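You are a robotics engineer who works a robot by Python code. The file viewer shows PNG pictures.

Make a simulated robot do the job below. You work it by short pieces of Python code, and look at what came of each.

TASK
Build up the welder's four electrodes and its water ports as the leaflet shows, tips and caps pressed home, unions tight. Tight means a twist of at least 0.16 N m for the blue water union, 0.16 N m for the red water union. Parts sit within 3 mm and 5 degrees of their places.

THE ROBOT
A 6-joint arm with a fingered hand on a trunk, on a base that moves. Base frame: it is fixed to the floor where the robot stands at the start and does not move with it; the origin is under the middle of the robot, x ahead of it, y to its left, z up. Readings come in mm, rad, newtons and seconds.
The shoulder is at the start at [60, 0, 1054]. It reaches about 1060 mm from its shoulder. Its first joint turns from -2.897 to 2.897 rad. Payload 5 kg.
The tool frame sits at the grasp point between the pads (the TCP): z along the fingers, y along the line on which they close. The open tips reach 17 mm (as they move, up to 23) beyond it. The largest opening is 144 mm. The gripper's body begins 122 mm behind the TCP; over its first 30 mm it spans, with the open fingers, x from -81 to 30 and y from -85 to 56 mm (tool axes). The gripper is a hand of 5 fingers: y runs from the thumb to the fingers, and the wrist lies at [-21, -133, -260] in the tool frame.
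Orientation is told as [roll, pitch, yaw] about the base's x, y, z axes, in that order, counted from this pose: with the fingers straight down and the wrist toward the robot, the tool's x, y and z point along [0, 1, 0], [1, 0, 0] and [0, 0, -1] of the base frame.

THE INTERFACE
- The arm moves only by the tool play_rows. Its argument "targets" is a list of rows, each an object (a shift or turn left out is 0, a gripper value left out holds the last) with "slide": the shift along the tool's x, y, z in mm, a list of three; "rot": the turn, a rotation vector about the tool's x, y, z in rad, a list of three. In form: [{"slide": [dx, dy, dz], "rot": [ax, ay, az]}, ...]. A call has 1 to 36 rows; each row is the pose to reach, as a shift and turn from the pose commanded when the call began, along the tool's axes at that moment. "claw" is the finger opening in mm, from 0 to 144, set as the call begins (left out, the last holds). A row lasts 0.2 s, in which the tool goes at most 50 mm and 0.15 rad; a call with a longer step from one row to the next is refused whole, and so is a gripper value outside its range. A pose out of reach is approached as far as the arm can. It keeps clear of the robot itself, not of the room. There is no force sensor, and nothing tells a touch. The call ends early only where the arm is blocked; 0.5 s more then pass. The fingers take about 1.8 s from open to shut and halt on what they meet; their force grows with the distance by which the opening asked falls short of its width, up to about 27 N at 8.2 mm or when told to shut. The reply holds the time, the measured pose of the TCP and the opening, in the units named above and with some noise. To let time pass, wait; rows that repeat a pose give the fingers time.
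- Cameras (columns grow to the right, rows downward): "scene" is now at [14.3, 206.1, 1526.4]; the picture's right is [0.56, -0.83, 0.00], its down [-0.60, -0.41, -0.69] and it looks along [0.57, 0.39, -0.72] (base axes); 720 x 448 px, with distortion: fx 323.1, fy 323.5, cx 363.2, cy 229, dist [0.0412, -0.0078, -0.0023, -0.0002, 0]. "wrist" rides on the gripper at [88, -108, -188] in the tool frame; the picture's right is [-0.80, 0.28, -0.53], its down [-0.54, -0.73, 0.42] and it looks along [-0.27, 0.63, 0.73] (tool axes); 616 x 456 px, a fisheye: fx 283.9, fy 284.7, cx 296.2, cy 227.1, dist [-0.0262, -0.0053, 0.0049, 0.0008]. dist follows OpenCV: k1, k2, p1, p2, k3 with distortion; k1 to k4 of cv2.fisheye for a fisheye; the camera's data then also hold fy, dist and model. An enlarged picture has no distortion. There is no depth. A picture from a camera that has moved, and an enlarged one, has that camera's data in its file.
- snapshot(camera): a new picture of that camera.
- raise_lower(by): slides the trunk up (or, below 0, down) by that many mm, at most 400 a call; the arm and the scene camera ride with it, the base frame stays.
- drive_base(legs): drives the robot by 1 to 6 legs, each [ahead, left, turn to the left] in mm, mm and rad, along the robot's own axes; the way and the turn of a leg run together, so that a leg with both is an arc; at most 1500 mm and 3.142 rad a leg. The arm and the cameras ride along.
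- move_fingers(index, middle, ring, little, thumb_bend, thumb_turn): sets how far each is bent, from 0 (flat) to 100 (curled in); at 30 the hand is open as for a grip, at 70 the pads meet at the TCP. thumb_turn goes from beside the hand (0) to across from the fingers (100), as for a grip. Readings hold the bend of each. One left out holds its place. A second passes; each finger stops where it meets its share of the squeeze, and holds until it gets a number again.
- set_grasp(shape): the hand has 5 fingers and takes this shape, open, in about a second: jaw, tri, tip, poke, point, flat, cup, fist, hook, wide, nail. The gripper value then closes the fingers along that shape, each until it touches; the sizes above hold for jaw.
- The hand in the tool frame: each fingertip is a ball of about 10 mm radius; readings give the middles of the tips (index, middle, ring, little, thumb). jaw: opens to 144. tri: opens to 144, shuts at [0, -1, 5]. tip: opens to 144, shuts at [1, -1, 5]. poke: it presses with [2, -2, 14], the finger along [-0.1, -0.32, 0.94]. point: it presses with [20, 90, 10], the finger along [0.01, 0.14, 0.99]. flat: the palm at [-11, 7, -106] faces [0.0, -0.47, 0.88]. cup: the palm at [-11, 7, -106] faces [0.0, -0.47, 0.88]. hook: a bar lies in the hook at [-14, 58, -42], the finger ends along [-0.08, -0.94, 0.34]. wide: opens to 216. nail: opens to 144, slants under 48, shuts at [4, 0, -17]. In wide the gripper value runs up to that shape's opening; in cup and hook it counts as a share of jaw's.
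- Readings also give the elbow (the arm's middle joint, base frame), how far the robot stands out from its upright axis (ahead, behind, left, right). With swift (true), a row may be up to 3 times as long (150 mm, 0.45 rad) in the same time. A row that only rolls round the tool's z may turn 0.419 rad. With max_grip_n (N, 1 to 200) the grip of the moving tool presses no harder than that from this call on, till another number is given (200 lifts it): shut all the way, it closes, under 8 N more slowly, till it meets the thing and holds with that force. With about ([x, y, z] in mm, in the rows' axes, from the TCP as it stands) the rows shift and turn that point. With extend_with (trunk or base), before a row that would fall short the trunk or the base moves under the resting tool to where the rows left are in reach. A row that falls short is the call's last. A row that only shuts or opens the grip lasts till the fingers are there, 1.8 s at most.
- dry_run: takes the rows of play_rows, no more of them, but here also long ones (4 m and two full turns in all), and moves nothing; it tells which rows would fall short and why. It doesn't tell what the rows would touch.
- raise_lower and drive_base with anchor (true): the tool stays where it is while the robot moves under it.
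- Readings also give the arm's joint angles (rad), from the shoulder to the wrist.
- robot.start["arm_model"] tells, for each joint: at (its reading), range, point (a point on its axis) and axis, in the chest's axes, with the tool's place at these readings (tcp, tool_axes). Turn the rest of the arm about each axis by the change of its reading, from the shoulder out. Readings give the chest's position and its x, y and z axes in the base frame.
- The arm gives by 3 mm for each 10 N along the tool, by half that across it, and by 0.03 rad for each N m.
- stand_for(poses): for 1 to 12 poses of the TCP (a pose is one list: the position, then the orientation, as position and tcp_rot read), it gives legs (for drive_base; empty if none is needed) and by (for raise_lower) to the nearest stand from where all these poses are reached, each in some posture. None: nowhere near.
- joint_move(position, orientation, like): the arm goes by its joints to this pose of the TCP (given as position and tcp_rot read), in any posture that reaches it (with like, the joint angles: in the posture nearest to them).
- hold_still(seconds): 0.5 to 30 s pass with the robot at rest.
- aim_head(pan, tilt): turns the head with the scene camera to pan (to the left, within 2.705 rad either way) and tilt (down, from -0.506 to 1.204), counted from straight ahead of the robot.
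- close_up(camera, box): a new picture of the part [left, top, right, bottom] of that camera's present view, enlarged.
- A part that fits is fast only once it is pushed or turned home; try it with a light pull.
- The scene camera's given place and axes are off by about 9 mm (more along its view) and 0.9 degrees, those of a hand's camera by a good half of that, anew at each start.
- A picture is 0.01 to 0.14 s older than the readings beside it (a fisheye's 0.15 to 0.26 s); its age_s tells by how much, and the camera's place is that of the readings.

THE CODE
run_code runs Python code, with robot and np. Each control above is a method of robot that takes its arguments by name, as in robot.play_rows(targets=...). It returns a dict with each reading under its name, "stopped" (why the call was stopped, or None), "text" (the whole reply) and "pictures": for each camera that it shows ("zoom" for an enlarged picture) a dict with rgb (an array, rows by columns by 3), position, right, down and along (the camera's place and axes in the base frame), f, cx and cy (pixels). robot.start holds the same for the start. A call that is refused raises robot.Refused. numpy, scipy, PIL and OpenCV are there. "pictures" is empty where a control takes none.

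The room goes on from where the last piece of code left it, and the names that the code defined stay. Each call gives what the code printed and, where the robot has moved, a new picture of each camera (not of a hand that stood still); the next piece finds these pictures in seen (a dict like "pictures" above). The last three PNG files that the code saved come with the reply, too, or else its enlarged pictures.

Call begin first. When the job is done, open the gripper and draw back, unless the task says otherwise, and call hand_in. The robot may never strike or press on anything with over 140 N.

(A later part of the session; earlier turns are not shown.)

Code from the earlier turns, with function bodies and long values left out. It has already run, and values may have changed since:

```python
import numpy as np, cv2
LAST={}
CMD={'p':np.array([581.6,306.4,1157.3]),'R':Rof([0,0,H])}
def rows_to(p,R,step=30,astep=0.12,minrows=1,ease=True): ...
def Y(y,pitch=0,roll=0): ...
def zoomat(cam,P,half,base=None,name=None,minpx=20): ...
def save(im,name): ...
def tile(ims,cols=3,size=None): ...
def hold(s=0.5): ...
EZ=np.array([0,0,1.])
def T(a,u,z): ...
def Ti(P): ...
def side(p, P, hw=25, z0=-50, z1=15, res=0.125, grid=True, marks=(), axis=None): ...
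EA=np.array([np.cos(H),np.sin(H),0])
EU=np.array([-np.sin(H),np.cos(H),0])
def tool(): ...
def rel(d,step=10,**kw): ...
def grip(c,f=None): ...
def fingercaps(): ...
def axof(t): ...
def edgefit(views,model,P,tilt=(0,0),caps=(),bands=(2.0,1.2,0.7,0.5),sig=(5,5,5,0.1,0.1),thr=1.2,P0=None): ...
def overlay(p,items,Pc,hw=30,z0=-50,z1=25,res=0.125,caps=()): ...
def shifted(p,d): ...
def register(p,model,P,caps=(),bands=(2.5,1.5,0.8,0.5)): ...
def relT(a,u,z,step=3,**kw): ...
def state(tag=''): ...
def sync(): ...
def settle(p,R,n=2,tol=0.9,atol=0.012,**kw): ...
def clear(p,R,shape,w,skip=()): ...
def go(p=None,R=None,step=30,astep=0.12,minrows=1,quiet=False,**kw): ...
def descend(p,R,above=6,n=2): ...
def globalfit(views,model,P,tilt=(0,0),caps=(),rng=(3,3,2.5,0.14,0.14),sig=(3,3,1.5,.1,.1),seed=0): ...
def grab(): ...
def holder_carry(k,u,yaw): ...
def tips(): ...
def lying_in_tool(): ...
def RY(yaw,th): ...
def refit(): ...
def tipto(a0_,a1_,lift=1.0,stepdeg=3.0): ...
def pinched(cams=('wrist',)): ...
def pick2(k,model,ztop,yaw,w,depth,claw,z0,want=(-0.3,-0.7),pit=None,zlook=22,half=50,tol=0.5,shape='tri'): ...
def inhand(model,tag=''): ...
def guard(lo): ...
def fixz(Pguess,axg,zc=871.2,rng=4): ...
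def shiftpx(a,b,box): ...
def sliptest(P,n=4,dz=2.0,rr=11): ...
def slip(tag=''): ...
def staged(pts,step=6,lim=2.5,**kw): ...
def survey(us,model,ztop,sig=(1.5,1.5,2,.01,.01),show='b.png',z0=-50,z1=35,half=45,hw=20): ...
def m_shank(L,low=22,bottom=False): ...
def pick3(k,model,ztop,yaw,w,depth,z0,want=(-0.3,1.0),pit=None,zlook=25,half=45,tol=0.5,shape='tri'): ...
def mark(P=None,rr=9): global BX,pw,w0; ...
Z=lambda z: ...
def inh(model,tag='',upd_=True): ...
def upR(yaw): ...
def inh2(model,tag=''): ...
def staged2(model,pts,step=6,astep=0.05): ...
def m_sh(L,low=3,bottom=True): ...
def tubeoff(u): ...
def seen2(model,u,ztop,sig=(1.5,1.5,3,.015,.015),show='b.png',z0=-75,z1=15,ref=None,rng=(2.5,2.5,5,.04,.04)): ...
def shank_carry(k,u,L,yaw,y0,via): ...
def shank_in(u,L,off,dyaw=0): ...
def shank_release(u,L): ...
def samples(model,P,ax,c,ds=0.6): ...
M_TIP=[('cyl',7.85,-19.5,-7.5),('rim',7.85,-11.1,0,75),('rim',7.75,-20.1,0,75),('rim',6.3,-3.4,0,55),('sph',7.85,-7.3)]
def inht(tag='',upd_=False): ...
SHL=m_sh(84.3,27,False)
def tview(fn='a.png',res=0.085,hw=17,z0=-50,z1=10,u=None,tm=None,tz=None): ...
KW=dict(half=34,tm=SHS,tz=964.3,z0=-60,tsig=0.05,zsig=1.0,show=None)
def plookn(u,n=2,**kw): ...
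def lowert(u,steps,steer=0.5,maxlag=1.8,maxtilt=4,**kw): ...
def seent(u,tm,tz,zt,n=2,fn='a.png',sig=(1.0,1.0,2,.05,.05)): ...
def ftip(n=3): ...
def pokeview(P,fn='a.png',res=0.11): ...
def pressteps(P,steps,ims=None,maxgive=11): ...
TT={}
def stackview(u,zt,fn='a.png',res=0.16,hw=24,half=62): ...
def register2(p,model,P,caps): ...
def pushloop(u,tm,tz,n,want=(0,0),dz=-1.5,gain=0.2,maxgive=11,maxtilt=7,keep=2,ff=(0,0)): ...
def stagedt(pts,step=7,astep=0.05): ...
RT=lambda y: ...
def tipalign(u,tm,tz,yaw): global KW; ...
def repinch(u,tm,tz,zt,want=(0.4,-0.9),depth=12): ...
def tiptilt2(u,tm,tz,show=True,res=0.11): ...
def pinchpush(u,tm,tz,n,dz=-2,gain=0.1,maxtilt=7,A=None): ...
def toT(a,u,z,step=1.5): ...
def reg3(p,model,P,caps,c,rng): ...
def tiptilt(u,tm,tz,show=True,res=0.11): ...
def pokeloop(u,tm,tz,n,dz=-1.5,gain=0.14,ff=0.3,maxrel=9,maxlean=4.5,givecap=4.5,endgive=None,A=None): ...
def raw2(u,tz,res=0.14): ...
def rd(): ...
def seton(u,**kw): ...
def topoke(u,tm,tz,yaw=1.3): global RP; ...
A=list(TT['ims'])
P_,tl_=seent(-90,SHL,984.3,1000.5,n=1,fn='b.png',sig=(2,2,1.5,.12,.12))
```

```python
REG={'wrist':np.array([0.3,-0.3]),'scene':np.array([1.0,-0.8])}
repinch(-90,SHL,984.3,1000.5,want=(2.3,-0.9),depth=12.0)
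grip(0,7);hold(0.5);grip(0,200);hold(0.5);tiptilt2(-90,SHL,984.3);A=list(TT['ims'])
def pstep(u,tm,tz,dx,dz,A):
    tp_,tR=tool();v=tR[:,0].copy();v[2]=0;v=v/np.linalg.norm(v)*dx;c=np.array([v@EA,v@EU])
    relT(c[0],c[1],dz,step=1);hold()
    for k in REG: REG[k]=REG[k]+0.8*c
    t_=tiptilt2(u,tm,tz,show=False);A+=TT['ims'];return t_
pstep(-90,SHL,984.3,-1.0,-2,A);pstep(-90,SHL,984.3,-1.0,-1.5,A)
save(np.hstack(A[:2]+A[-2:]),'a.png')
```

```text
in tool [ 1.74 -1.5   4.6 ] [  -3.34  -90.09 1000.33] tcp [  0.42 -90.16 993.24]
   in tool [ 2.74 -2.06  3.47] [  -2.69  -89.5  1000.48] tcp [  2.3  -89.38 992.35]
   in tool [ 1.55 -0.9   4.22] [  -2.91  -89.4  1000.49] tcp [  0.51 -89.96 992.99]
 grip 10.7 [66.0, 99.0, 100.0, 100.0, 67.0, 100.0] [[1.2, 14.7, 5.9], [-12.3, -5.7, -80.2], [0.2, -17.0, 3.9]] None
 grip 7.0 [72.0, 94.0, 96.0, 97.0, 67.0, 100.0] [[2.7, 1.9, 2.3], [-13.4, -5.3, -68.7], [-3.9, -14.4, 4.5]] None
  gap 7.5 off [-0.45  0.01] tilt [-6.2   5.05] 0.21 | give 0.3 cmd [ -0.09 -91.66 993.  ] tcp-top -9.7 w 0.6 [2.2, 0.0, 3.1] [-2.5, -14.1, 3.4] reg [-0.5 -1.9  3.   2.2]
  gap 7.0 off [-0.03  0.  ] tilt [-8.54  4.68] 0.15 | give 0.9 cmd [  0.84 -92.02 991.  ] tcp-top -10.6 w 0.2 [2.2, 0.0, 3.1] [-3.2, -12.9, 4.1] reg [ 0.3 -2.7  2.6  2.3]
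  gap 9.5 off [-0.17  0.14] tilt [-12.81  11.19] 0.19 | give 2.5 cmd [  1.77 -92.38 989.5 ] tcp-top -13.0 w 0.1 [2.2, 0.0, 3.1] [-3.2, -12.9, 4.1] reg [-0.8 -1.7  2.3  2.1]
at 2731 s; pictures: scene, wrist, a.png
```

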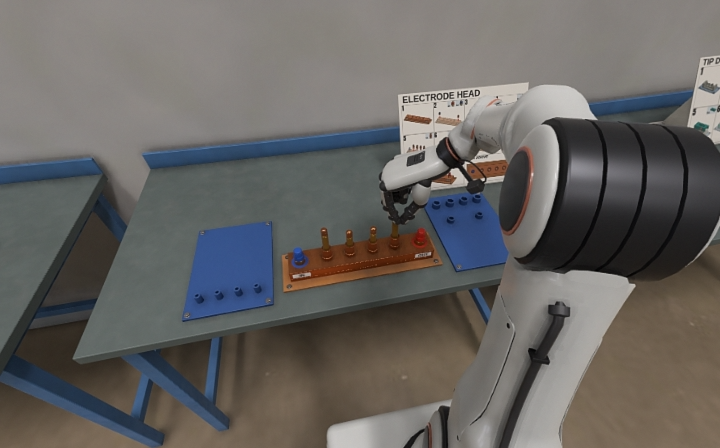

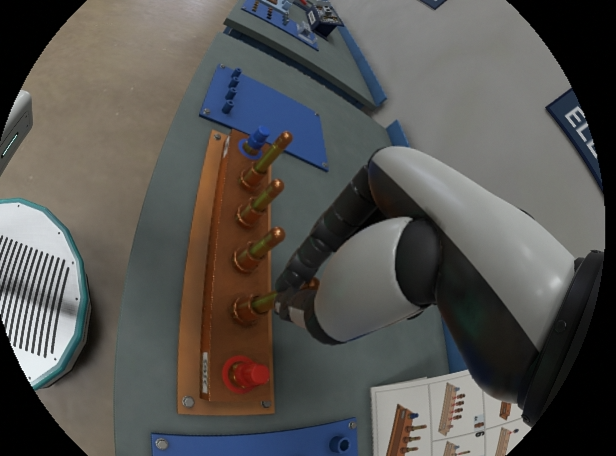

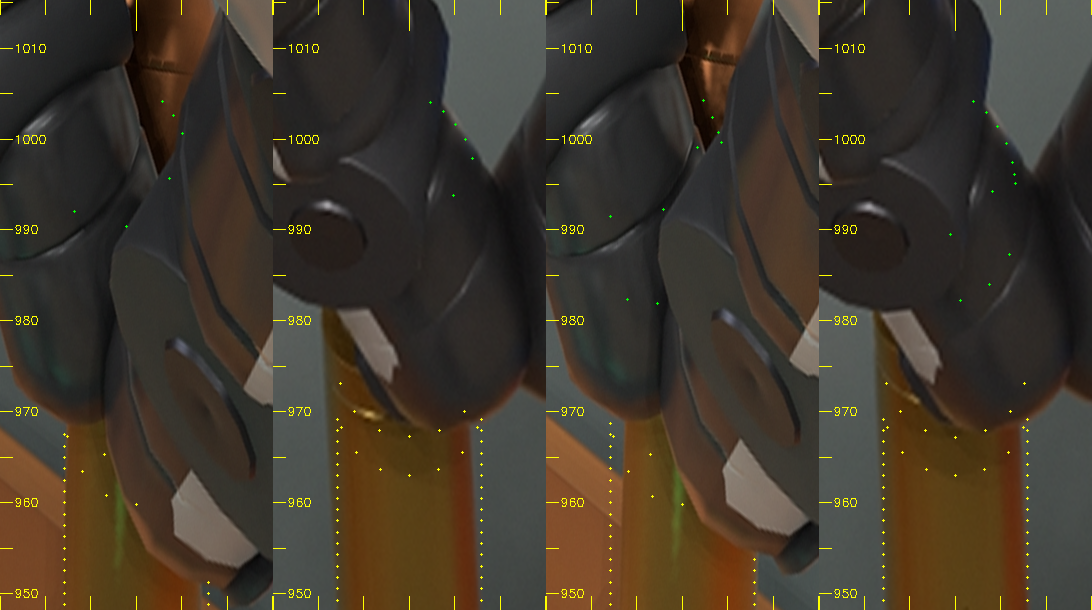

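```python
A=stackview(-90,1000,None,res=0.22,half=75,hw=30)
tp_,tR=tool();v=tR[:,0].copy();v[2]=0;v/=np.linalg.norm(v)
rel(v*10,step=1.5,quiet=True);rel(v*16,step=2.5,quiet=True);hold();state()
A+=stackview(-90,1000,None,res=0.22,half=75,hw=30);save(np.hstack(A),'a.png')
```

```text
cmd [-22.45 -82.93 989.5 ] tool [-21.17 -81.41 989.43] rot err [ 3.2  -5.5  -2.11] w 0.0 [[3.2, 0.9, 3.4], [-12.1, -2.4, -83.7], [-2.2, -12.4, 4.1]]
at 2735 s; pictures: scene, wrist, a.png
```

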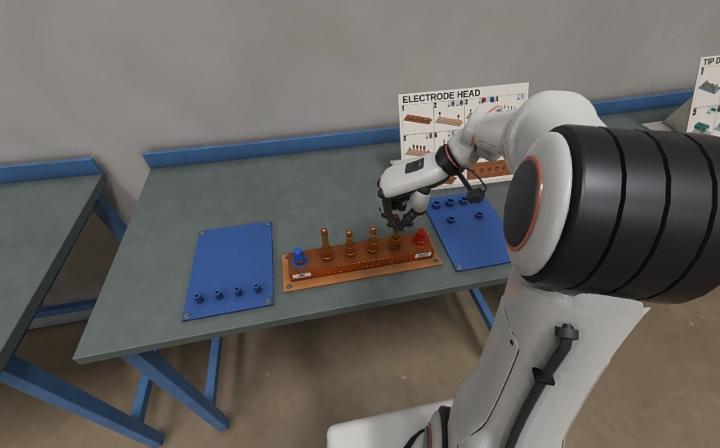

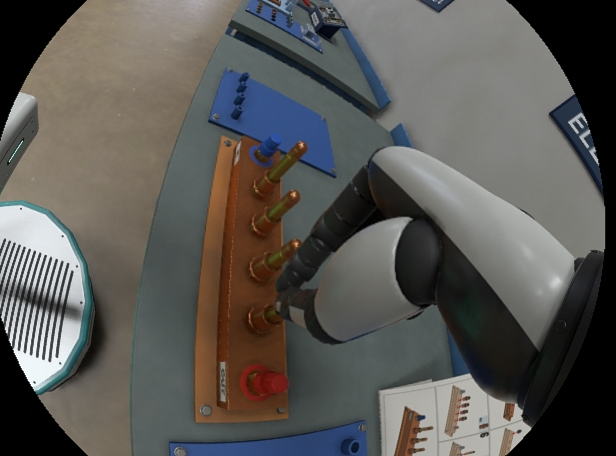

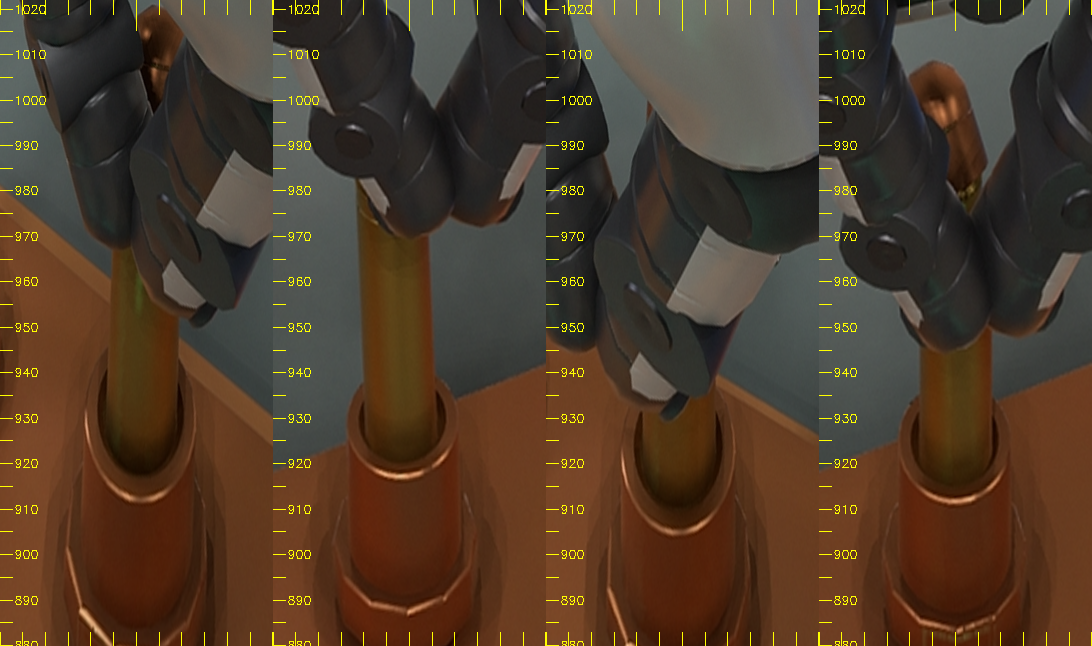

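```python
zs=zoomat('scene',T(0,-90,995),40);zw=zoomat('wrist',T(0,-90,995),40)
save(np.hstack([side(zs,T(0,-90,984.3),25,-25,38,0.1)[0],side(zw,T(0,-90,984.3),25,-25,38,0.1)[0]]),'a.png')
tp_,tR=tool();print([np.round(Ti(tp_+tR@np.array(q)),1) for q in LAST['fingertips']])
```

```text
[array([-23.6, -79.3, 985.9]), array([ -15.9,  -91. , 1073.3]), array([   4.9, -103.4, 1083.1]), array([  19.4, -111.6, 1091.6]), array([-23.4, -93.6, 984.7])]
at 2735 s; pictures: a.png
```

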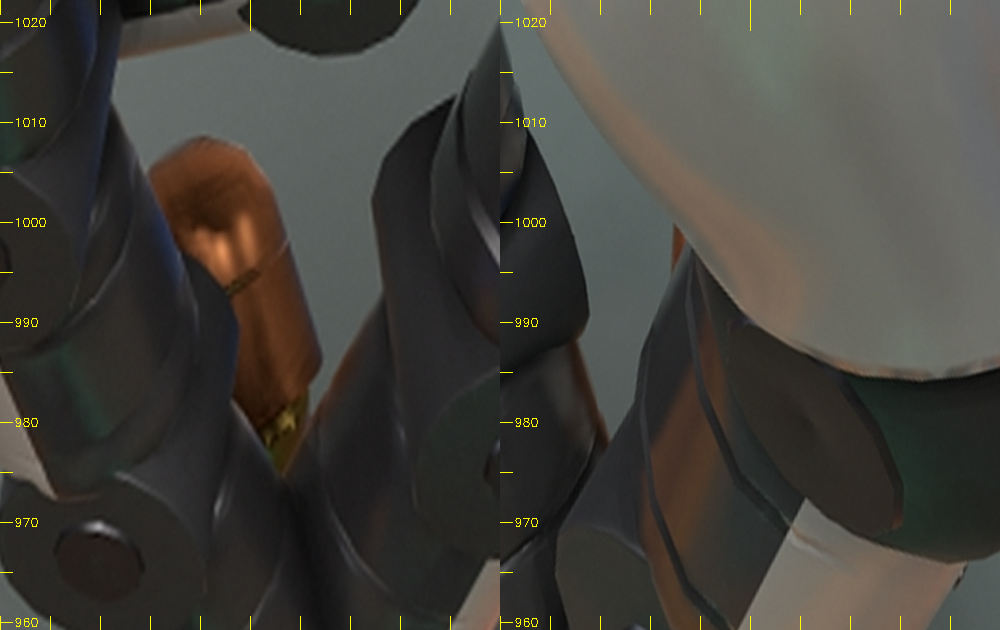

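```python
relT(-10,0,0,step=2.5);relT(0,0,45,step=8);hold()
go(None,None,claw=34,max_grip_n=200,quiet=True);hold(1.0);sync()
RL=Y(1.2,-0.06)
go(T(0,-88,1035),RL,step=8,quiet=True);settle(T(0,-88,1020),RL,n=1,step=6)
zs=zoomat('scene',T(0,-90,990),36);zw=zoomat('wrist',T(0,-90,990),36)
save(np.hstack([side(zw,T(0,-90,984.3),20,-30,35,0.085)[0],side(zs,T(0,-90,984.3),20,-30,35,0.085)[0]]),'a.png');state()
```

```text
settled 1 [  -0.62  -88.5  1021.03] err [ 0.5   0.62 -1.03] [2.76 1.08 0.17] w 33.8
 cmd [  -0.31  -88.25 1020.51] tool [  -0.62  -88.5  1021.03] rot err [-0.33 -2.14 -0.19] w 33.8 [[-0.3, 26.8, 5.6], [-11.6, -5.8, -67.5], [0.1, -28.4, 4.0]]
at 2746 s; pictures: scene, wrist, a.png
```

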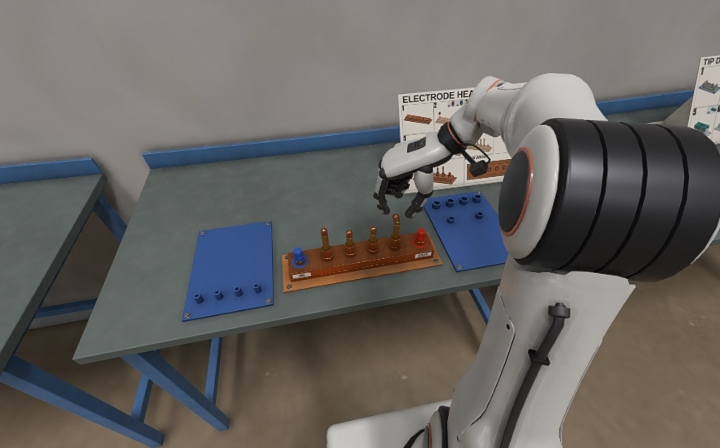

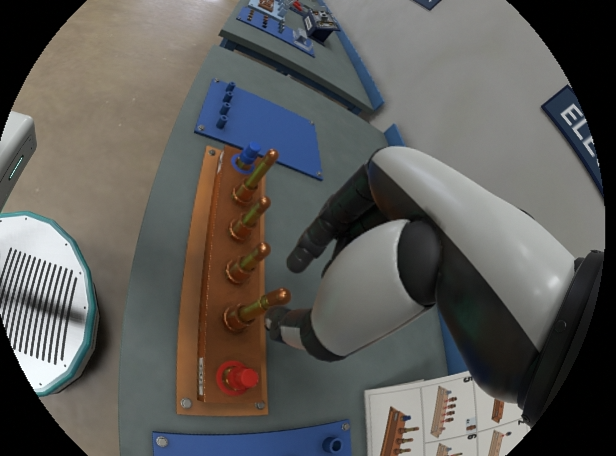

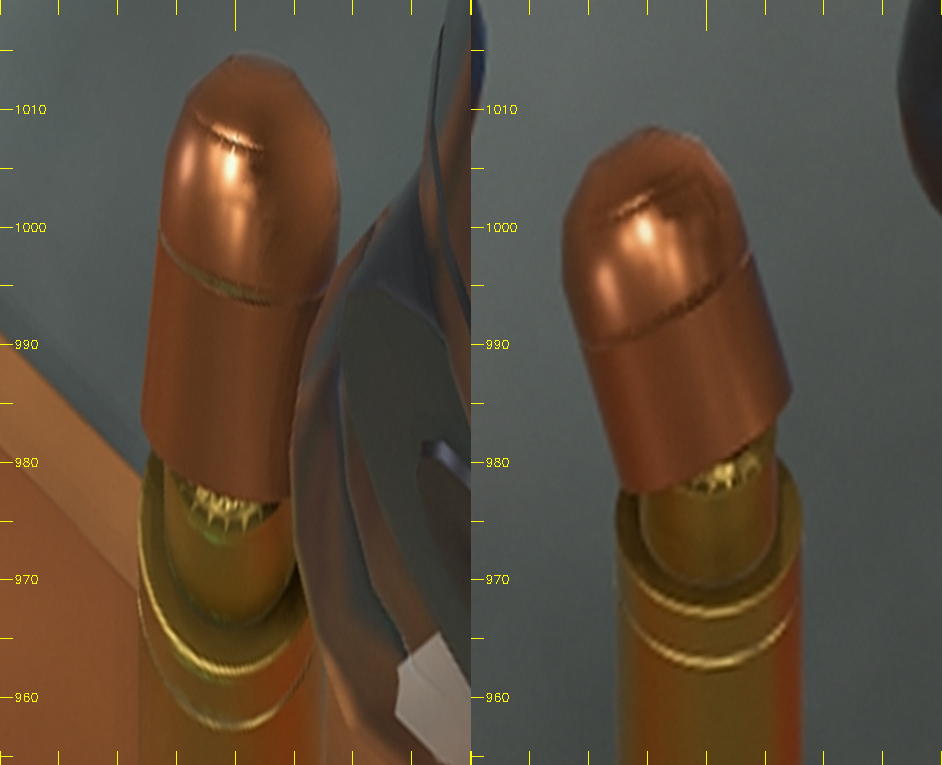

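```python
caps=fingercaps();vs=[]
for cam in ('wrist','scene'):
    z=zoomat(cam,T(0,-90,985),38);z,d,info=register(z,[m for m in SHL if m[1]>6]+[('cyl',5.65,-8,-4)],T(0,-90,984.3),caps);vs.append(z);print(d,info)
best=None
for t0 in [(0.35,0.3),(0.55,0.35),(0.75,0.45)]:
    P0=T(0,-90,983)+axof(t0)*20
    Q,t,sc,n=globalfit(vs,M_TIP,P0,t0,caps,rng=(4,4,4,.15,.15),sig=(5,5,5,.3,.3));print(t0,Ti(Q),t,sc,n)
    if best is None or sc>best[2]: best=(Q,t,sc)
r=edgefit(vs,M_TIP,best[0],best[1],caps=caps,sig=(1,1,1,.03,.03),bands=(0.5,0.4));PP,TL=r[0],r[1]
print(Ti(PP),TL,'axis',[round(float(axof(TL)@e),3) for e in (EA,EU,EZ)],'low',Ti(PP-axof(TL)*20.4),r[2])
save(tile([overlay(z,[(M_TIP,PP,TL,(0,255,0)),(SHL,T(0,-90,984.3),(0,0),(255,255,0))],T(0,-90,984.3),hw=20,z0=-30,z1=35,res=0.085,caps=caps) for z in vs]),'a.png')
```

```text
[0.04 0.36 0.  ] [(160, 184)]
[ 0.39 -0.43 -0.  ] [(174, 184)]
(0.35, 0.3) [ 10.23 -86.31 998.78] [0.5  0.19] 58.33344912354868 152
(0.55, 0.35) [ 11.63 -85.82 997.61] [0.69 0.25] 66.95145222590558 152
(0.75, 0.45) [ 12.24 -85.68 996.82] [0.84 0.3 ] 67.3901066543363 153
[ 12.3  -85.77 996.83] [0.85 0.29] axis [0.633, 0.212, 0.744] low [ -0.61 -90.1  981.65] [(72, 113), (82, 113)]
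at 2746 s; pictures: a.png
```

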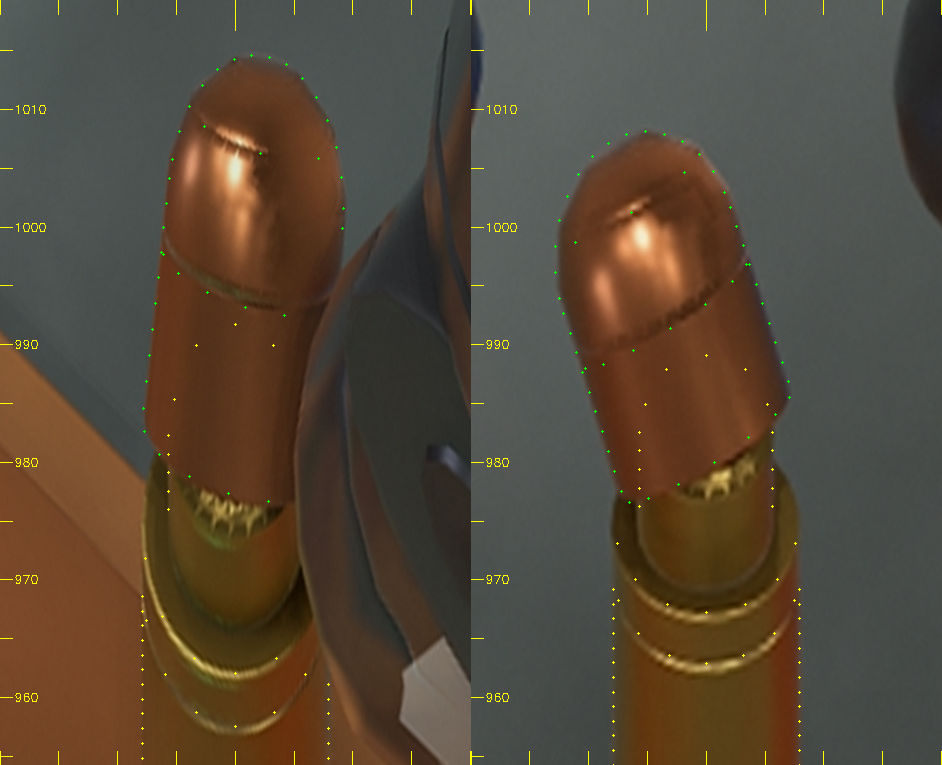

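```python
AX=axof(TL);LOW=PP-AX*20.4;G=LOW+AX*11.9;print(Ti(G))
for y in (1.6,1.75,1.85):
    R=Y(y,-0.06);print(y,'y axis',np.round([R[:,1]@EA,R[:,1]@EU],2),'dot',round(float(R[:,1]@AX),2),clear(G+EZ*5,R,'tip',30,skip=('sh4','tube4')))
RS=Y(1.8,-0.06)
rows=rows_to(T(6,-88,1022),RS,30,0.12,1)+rows_to(T(-10,-93,995),RS,300,3,1)
print(robot.dry_run(targets=rows)['text']);print(LAST.get('joints',LAST.keys()))
```

```text
[  6.92 -87.57 990.5 ]
1.6 y axis [-0.03  1.  ] dot 0.24 (18.8, 'tip3')
1.75 y axis [-0.18  0.98] dot 0.14 (19.0, 'tip3')
1.85 y axis [-0.28  0.96] dot 0.07 (19.7, 'tip3')
every row is in reach
fingertips at the last pose, as now bent (base frame): [[593.0, 400.0, 990.0], [620.0, 371.0, 1061.0], [642.0, 376.0, 1072.0], [658.0, 380.0, 1082.0], [617.0, 349.0, 989.0]]
dict_keys(['stopped', 'text', 't', 'position', 'tcp_rot', 'width', 'shape', 'bend', 'fingertips', 'joint angles', 'elbow', 'trunk travel left (down, up)', 'robot x, y, heading', 'stands out', 'chest position', 'chest axes', 'head pan, tilt'])
at 2746 s; pictures: scene, wrist
```

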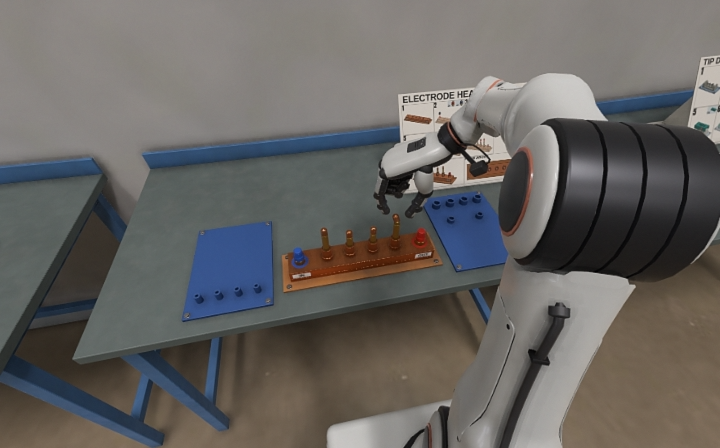

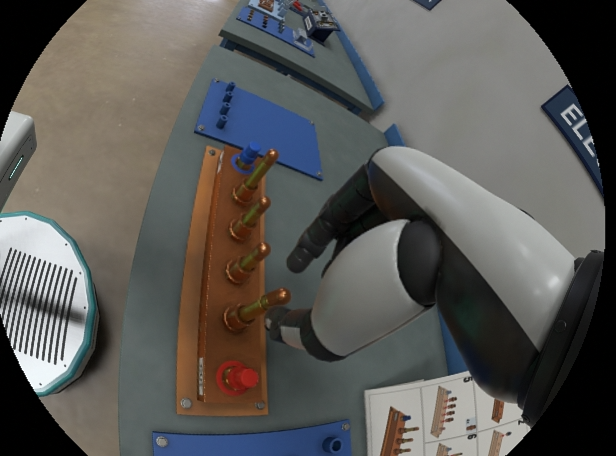

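```python
go(T(4,-88,1026),Y(1.5,-0.06),step=6,astep=0.06,quiet=True);print(Ti(np.array(LAST['elbow'])),LAST['joint angles'])
settle(T(6.5,-88,1020),RS,n=1,step=6,astep=0.06);print(Ti(np.array(LAST['elbow'])),LAST['joint angles'])
def fittilt(P0,t0,reg=True,rng=(2.5,2.5,2.5,.12,.12),fn='a.png'):
    caps=fingercaps();vs=[]
    for cam in ('wrist','scene'):
        z=zoomat(cam,T(0,-90,985),38)
        if reg: z,d,info=register(z,[m for m in SHL if m[1]>6]+[('cyl',5.65,-8,-5)],T(0,-90,984.3),caps);print('  reg',d,info)
        vs.append(z)
    Q,t,sc,n=globalfit(vs,M_TIP,P0,t0,caps,rng=rng,sig=(3,3,3,.2,.2))
    r=edgefit(vs,M_TIP,Q,t,caps=caps,sig=(1,1,1,.03,.03),bands=(0.5,0.4));P,t=r[0],r[1]
    print('  top',Ti(P),'tilt deg',np.degrees(np.arctan(t)),'low',Ti(P-axof(t)*20.4),r[2],round(sc/n,2))
    save(tile([overlay(z,[(M_TIP,P,t,(0,255,0)),(SHL,T(0,-90,984.3),(0,0),(255,255,0))],T(0,-90,984.3),hw=22,z0=-30,z1=35,res=0.09,caps=caps) for z in vs]),fn)
    return P,t
PP,TL=fittilt(PP,TL)
```

```text
[-359.86  -91.49 1379.  ] [0.353, 0.318, 0.0, 1.595, 0.117, 1.792, -2.571]
 settled 1 [   7.02  -87.27 1020.17] err [-0.35 -0.83 -0.17] [ 2.07 -2.78  4.07] w 33.8
[-323.12 -100.96 1355.1 ] [0.307, 0.44, 0.0, 1.435, -0.099, 2.047, -2.866]
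  reg [-0.29  0.69  0.  ] [(176, 182)]
  reg [ 0.21 -0.34 -0.  ] [(178, 182)]
  top [ 12.01 -85.82 997.46] tilt deg [38.69 14.69] low [ -0.48 -89.91 981.86] [(77, 113), (76, 113)] 0.42
at 2750 s; pictures: scene, wrist, a.png
```

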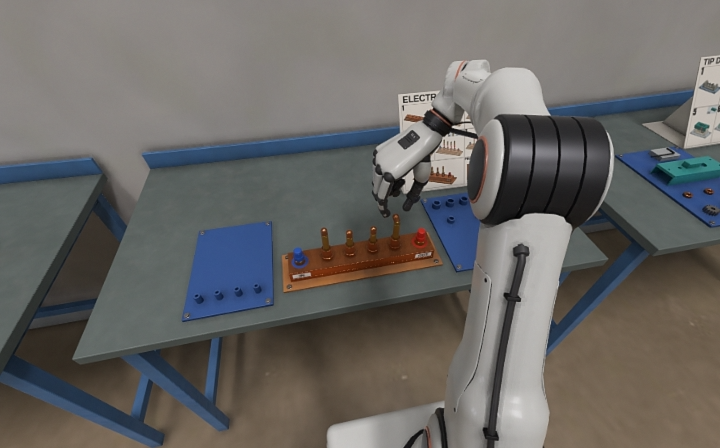

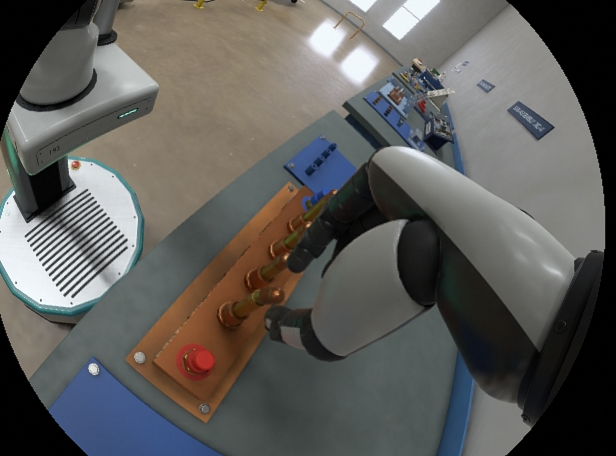

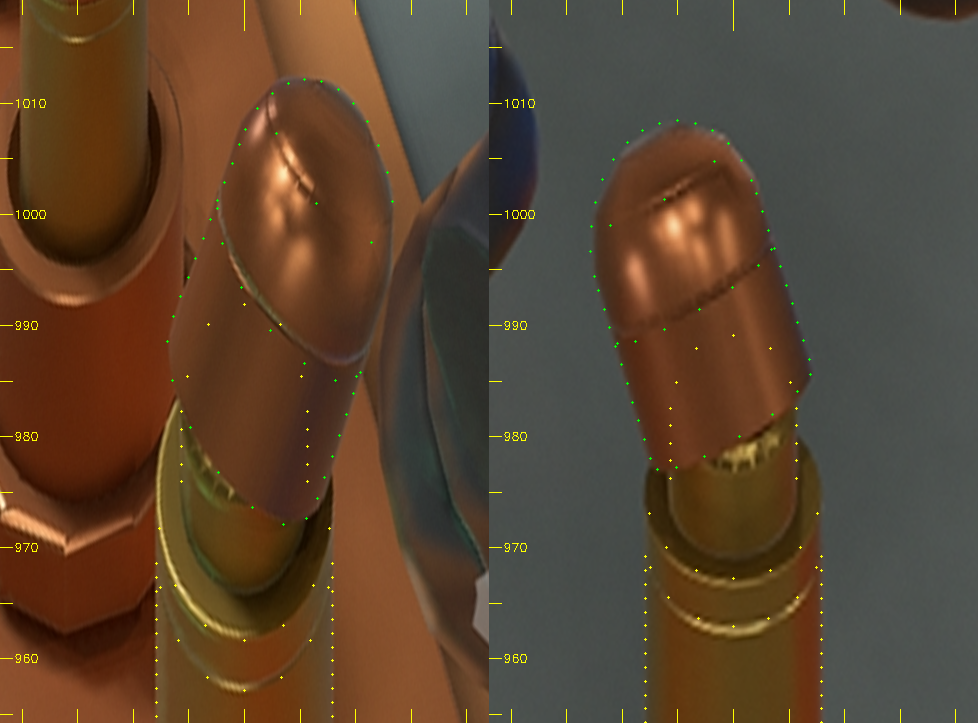

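```python
print([j['range'] for j in robot.start['arm_model']['joints']] if isinstance(robot.start['arm_model'],dict) and 'joints' in robot.start['arm_model'] else robot.start['arm_model'])
AX=axof(TL);LOW=PP-AX*20.4;G=LOW+AX*11.9;RS=Y(1.76,-0.06)
descend(G-RS@np.array([1.0,-0.9,5.0]),RS,above=8,n=1)
def ginfo():
    caps=fingercaps();z=zoomat('wrist',G,30)
    Q,t,sc,n=globalfit([z],M_TIP,PP,TL,caps,rng=(3,3,0.05,.01,.01),sig=(2,2,.05,.01,.01))
    tp_,tR=tool();g=Q-axof(t)*8.5;q=tR.T@(g-tp_);ax=tR.T@axof(t)
    print('  G in tool',q,'axis',ax,'x at z=5',round(q[0]+ax[0]*(5-q[2])/ax[2],2),'shift',Ti(Q)-Ti(PP),round(sc/n,2),tips())
    zs=zoomat('scene',G,34)
    save(np.hstack([overlay(z,[(M_TIP,Q,t,(0,255,0))],G,hw=26,z0=-32,z1=30,res=0.1,caps=caps),side(zs,G,26,-32,30,0.1)[0]]),'a.png')
    return q,ax
q_,ax_=ginfo()
```

```text
{'at': [0.38275, -0.3002, 0.0, 1.93313, -0.00332, 1.07495, -0.77754], 'range': [[-2.86234, 2.86234], [-1.46608, 2.05949], [0.0, 0.0], [0.03491, 2.56563], [-2.86234, 2.86234], [-2.86234, 2.86234], [-3.00197, 3.00197]], 'point': [[59.7, -0.2, -171.4], [59.6, -0.2, 0.3], [30.5, 11.5, 101.6], [-2.8, 24.8, 349.7], [121.0, -25.0, 380.7], [379.3, -129.0, 363.4], [421.5, -129.0, 307.5]], 'axis': [[0.0003, 0.0002, -1.0], [0.3734, 0.9277, 0.0003], [0.0, 0.0, 0.0], [0.3734, 0.9277, 0.0003], [0.9259, -0.3727, -0.0619], [0.7863, 0.617, -0.0335], [0.6021, 0.0, -0.7984]], 'slides': [False, False, False, False, False, False, False], 'tcp': [512.7, -107.7, 103.3], 'tool_axes': [[0.0002, 1.0, 0.0002], [1.0, -0.0002, 0.0003], [0.0003, 0.0002, -1.0]]}
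 settled 0 [   7.95  -86.69 1003.41] err [-0.26 -0.11  0.6 ] [ 0.32 -1.53  0.08] w 33.8
 cmd [  7.76 -86.73 996.01] tool [  8.4  -88.73 996.45] rot err [ 1.    0.96 -0.68] w 33.8 [[-0.3, 26.8, 5.6], [-11.6, -5.8, -67.5], [0.1, -28.4, 4.0]]
  G in tool [1.84 0.31 5.52] axis [-0.64  0.13 -0.76] x at z=5 1.4 shift [-0.34 -0.87 -0.  ] 0.44 [[-0.3, 26.8, 5.6], [-11.6, -5.8, -67.5], [0.1, -28.4, 4.0]]
at 2753 s; pictures: scene, wrist, a.png
```

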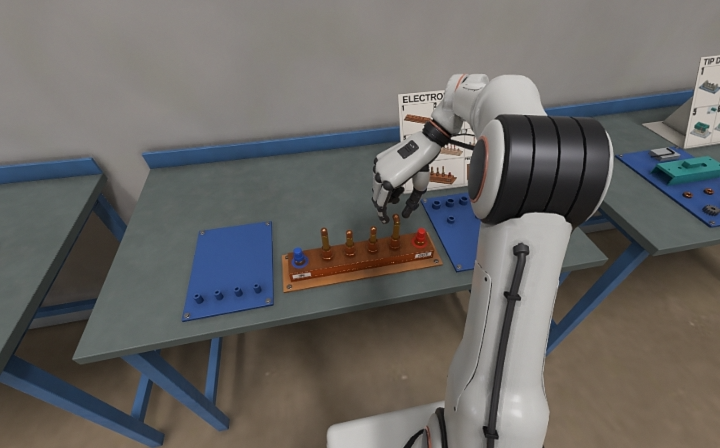

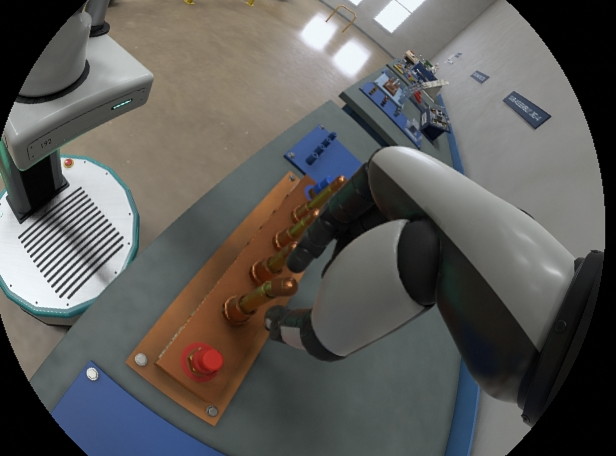

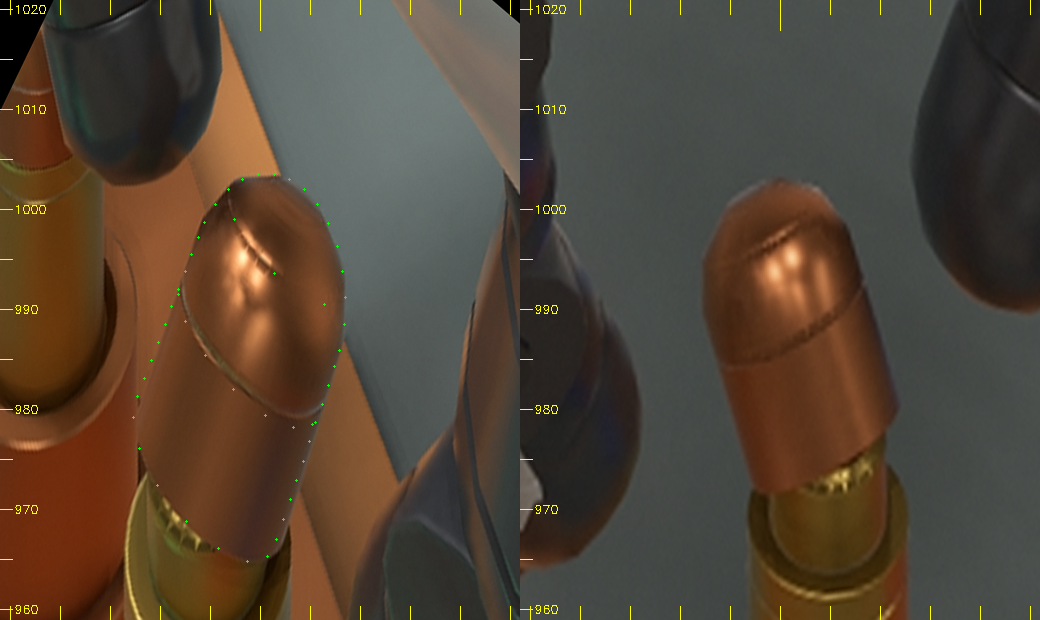

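```python
relT(0,0.5,0);hold();grip(0,7);hold(0.5);state()
def view2(P,res=0.11,hw=17,z0=-38,z1=24): return [side(zoomat(c_,P-EZ*5,40),P,hw,z0,z1,res)[0] for c_ in ('wrist','scene')]
save(np.hstack(view2(T(3,-89,990),res=0.09,hw=22)),'a.png')
```

```text
grip 10.3 [68.0, 100.0, 100.0, 100.0, 66.0, 100.0] [[2.0, 13.5, 6.1], [-12.0, -5.8, -82.1], [0.2, -18.9, 3.8]] None
 cmd [  7.76 -86.23 996.01] tool [  7.95 -88.06 995.28] rot err [-1.24  2.24  0.4 ] w 10.3 [[2.0, 13.5, 6.1], [-12.3, -3.7, -82.7], [0.2, -18.9, 3.8]]
at 2756 s; pictures: scene, wrist, a.png
```

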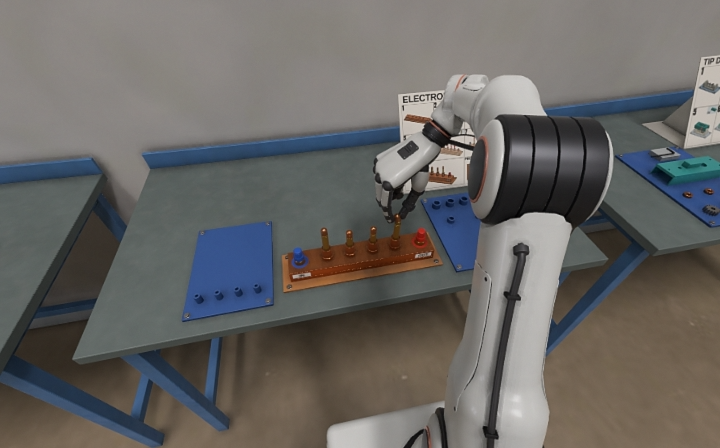

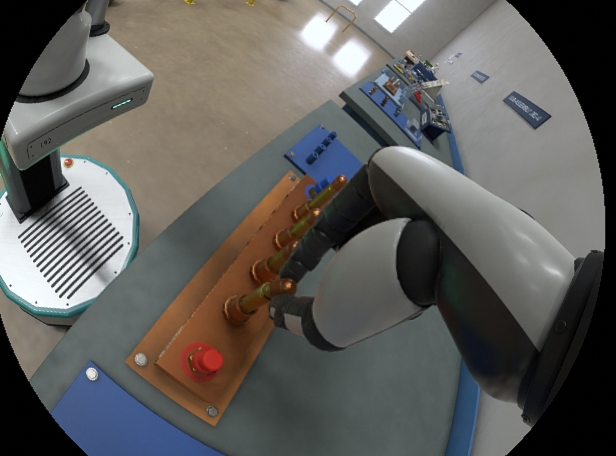

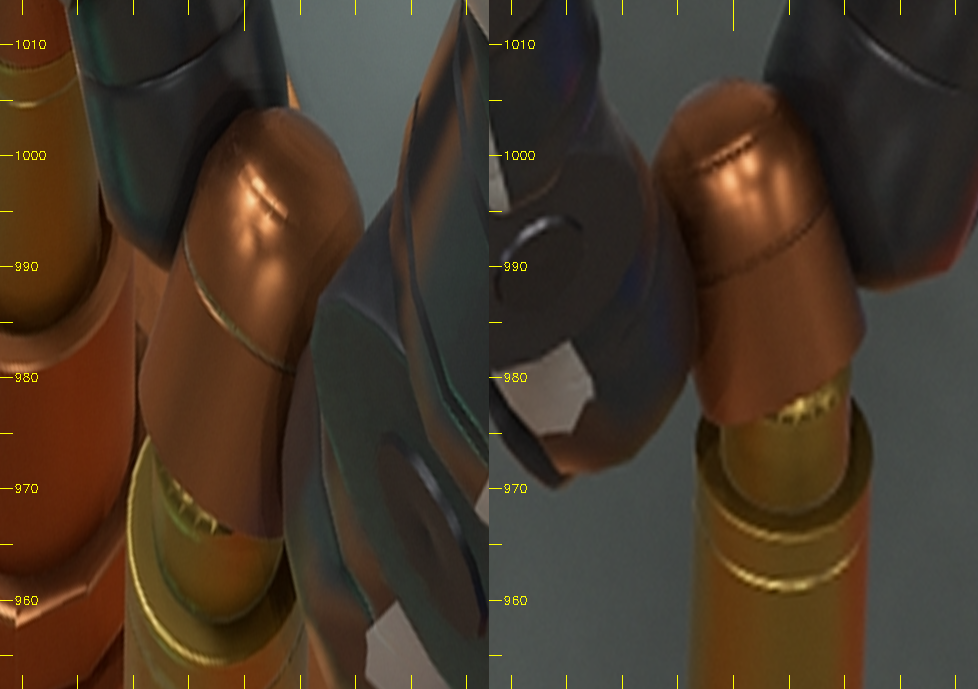

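```python
DV=np.array([0.95,0.31])
def fit2(tag='',res=0.1):
    # shank (free lean) and tip (free tilt) from both cameras, unregistered
    caps=fingercaps();mid=S2['N']+EZ*0
    vs=[zoomat(c_,mid,42) for c_ in ('wrist','scene')]
    hc=[(S2['P']-axof(S2['t'])*13,S2['P']-axof(S2['t'])*6,8.0)]
    ms=[('cyl',7.9,-42,-15),('rim',7.8,-9.2,0,75),('rim',7.9,-13.3,0,70)]
    N,ts,sc,n=globalfit(vs,ms,S2['N'],S2['ts'],caps+hc,rng=(3.5,3.5,0.8,.05,.05),sig=(3,3,.5,.05,.05))
    v2=[]
    for z in vs:
        Q,_,info=edgefit([z],ms,N,ts,caps=caps+hc,bands=(1.2,0.7,0.4),sig=(2,2,1e-3,1e-5,1e-5));v2.append(shifted(z,N-Q))
    mt=[(m[0],m[1],m[2]+18.4)+((m[3]+18.4,) if m[0]=='cyl' else tuple(m[3:])) for m in M_TIP]
    H,t,sc2,n2=globalfit(v2,mt,N-EZ*S2['h'],S2['t'],caps,rng=(1.5,1.5,2.5,.3,.2),sig=(0.7,0.7,2,.3,.2))
    S2.update(N=N,ts=ts,t=t,P=H+axof(t)*18.4,h=float((N-H)[2]))
    tp_,tR=tool();g=H+axof(t)*9.9;q=tR.T@(g-tp_)
    print(' ',tag,'nose',Ti(N),'lean',np.degrees(ts),round(sc/n,2),'| tip tilt',np.degrees(np.arctan(t)),'hinge-nose',Ti(H)-Ti(N),round(sc2/n2,2),'| G in tool',q,'give',round(tp_[2]-CMD['p'][2],1),'w',LAST['width'],LAST['fingertips'][0],LAST['fingertips'][4])
    return [overlay(z,[(mt,H,t,(0,255,0)),(ms,N,ts,(255,255,0))],N,hw=17,z0=-32,z1=30,res=res,caps=caps) for z in v2]
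S2=dict(N=T(0,-90,984.3),ts=np.zeros(2),t=TL.copy(),P=PP.copy(),h=1.0)
A=fit2('start',0.12)
relT(-4*DV[0],-4*DV[1],0.8,step=1.2);hold();S2['N']=S2['N']-2*(DV[0]*EA+DV[1]*EU)
A+=fit2('4mm',0.12);save(np.hstack(A),'a.png')
```

```text
start nose [ -0.89 -93.07 984.48] lean [-0.03 -2.86] 0.55 | tip tilt [37.01 16.8 ] hinge-nose [ 0.44  0.63 -0.99] 0.36 | G in tool [ 2.95 -1.77  4.02] give -0.7 w 10.3 [2.0, 13.5, 6.1] [0.2, -18.9, 3.8]
  4mm nose [ -5.58 -93.04 985.12] lean [-2.77 -2.6 ] 0.55 | tip tilt [36.04 18.34] hinge-nose [-0.02  0.23 -0.9 ] 0.37 | G in tool [ 3.61 -1.37  4.66] give -0.1 w 10.3 [2.0, 13.5, 6.1] [0.8, -18.7, 4.5]
at 2758 s; pictures: scene, wrist, a.png
```

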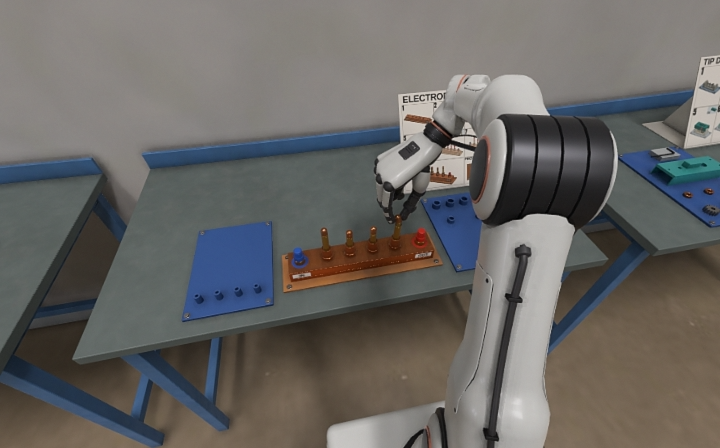

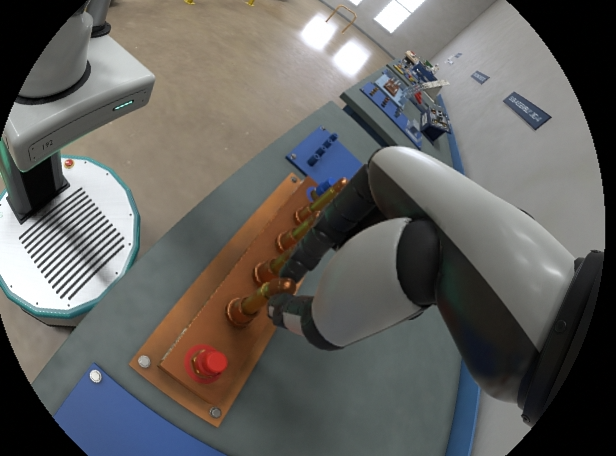

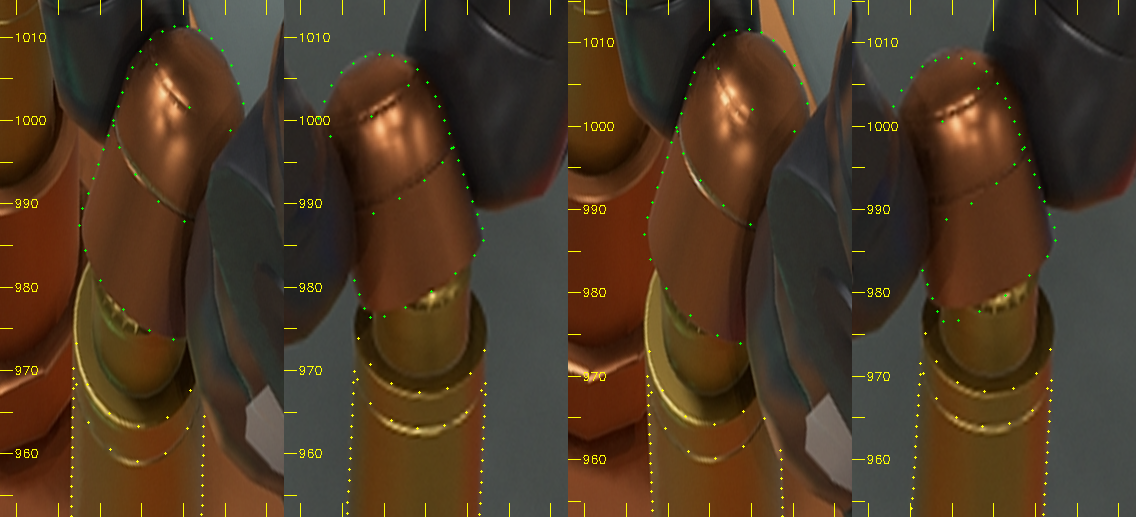

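```python
DV=np.array([0.93,0.36])
relT(-3.5*DV[0],-3.5*DV[1],1.0,step=1.2);hold();S2['N']=S2['N']-1.8*(DV[0]*EA+DV[1]*EU)
A=fit2('7.5',0.12)
if LAST['width']>7:
    relT(-2.5*DV[0],-2.5*DV[1],1.0,step=1.2);hold();S2['t']=S2['t']*0.8
    A+=fit2('10',0.12)
save(np.hstack(A),'a.png')
```

```text
7.5 nose [ -7.16 -93.23 985.25] lean [-4.14 -2.31] 0.55 | tip tilt [31.53 13.51] hinge-nose [-0.07 -0.09  0.43] 0.35 | G in tool [ 3.46 -1.4   5.16] give 1.4 w 10.2 [2.0, 13.5, 6.1] [0.8, -18.7, 4.5]
  10 nose [ -7.07 -93.86 984.68] lean [-5.2  -2.39] 0.59 | tip tilt [15.94 12.47] hinge-nose [0.14 0.21 0.28] 0.38 | G in tool [ 3.3  -0.96  3.72] give -0.8 w 9.1 [0.6, 13.8, 6.0] [0.3, -17.5, 3.4]
at 2761 s; pictures: scene, wrist, a.png
```

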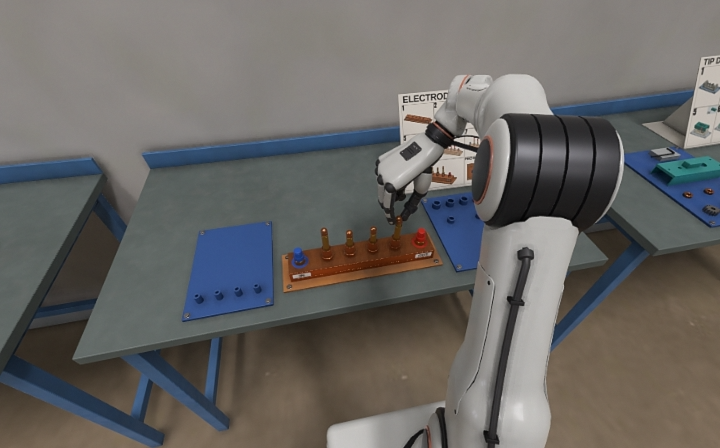

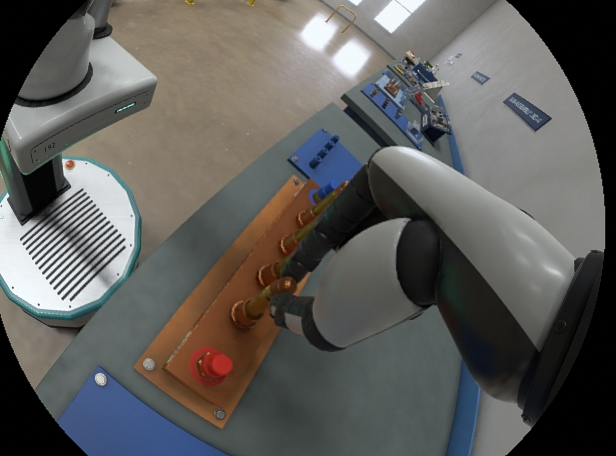

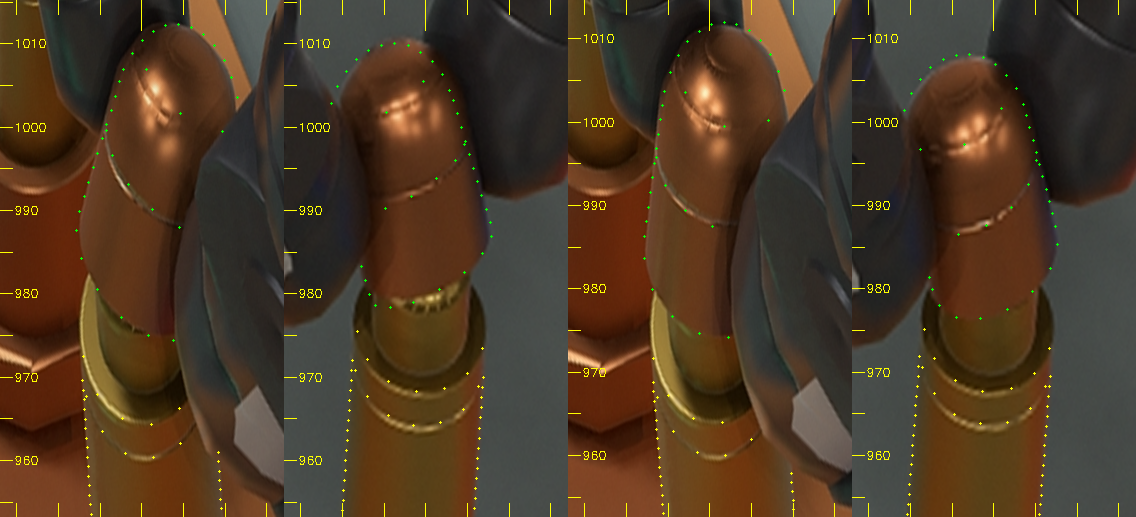

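```python
def relstep(gain=0.11,dz=-0.7,clip=2.2,tag=''):
    r=np.degrees(np.arctan(S2['t'])-S2['ts']);c=-gain*r;n=np.hypot(*c);c=c*min(1,clip/n)
    relT(c[0],c[1],dz,step=1.0);hold();S2['t']=np.tan(np.arctan(S2['t'])+np.radians(c*4.5));return fit2(tag+str(np.round(c,1)),0.12)
A=relstep(dz=-0.6)
if LAST['width']>7: A+=relstep(dz=-0.9)
save(np.hstack(A),'a.png')
```

```text
[-1.8 -1.3] nose [ -7.3  -94.77 984.78] lean [-4.86 -3.52] 0.57 | tip tilt [4.52 5.22] hinge-nose [-0.09  0.27  0.39] 0.44 | G in tool [ 3.88 -1.04  3.71] give 0.6 w 9.2 [0.6, 13.8, 6.0] [0.3, -17.5, 3.4]
  [-1. -1.] nose [ -6.93 -95.36 984.76] lean [-4.33 -4.31] 0.55 | tip tilt [-5.91  0.6 ] hinge-nose [-0.35  0.45 -0.82] 0.48 | G in tool [ 4.56 -0.52  3.83] give 0.3 w 9.4 [0.6, 13.8, 6.0] [0.3, -17.5, 3.4]
at 2764 s; pictures: scene, wrist, a.png
```

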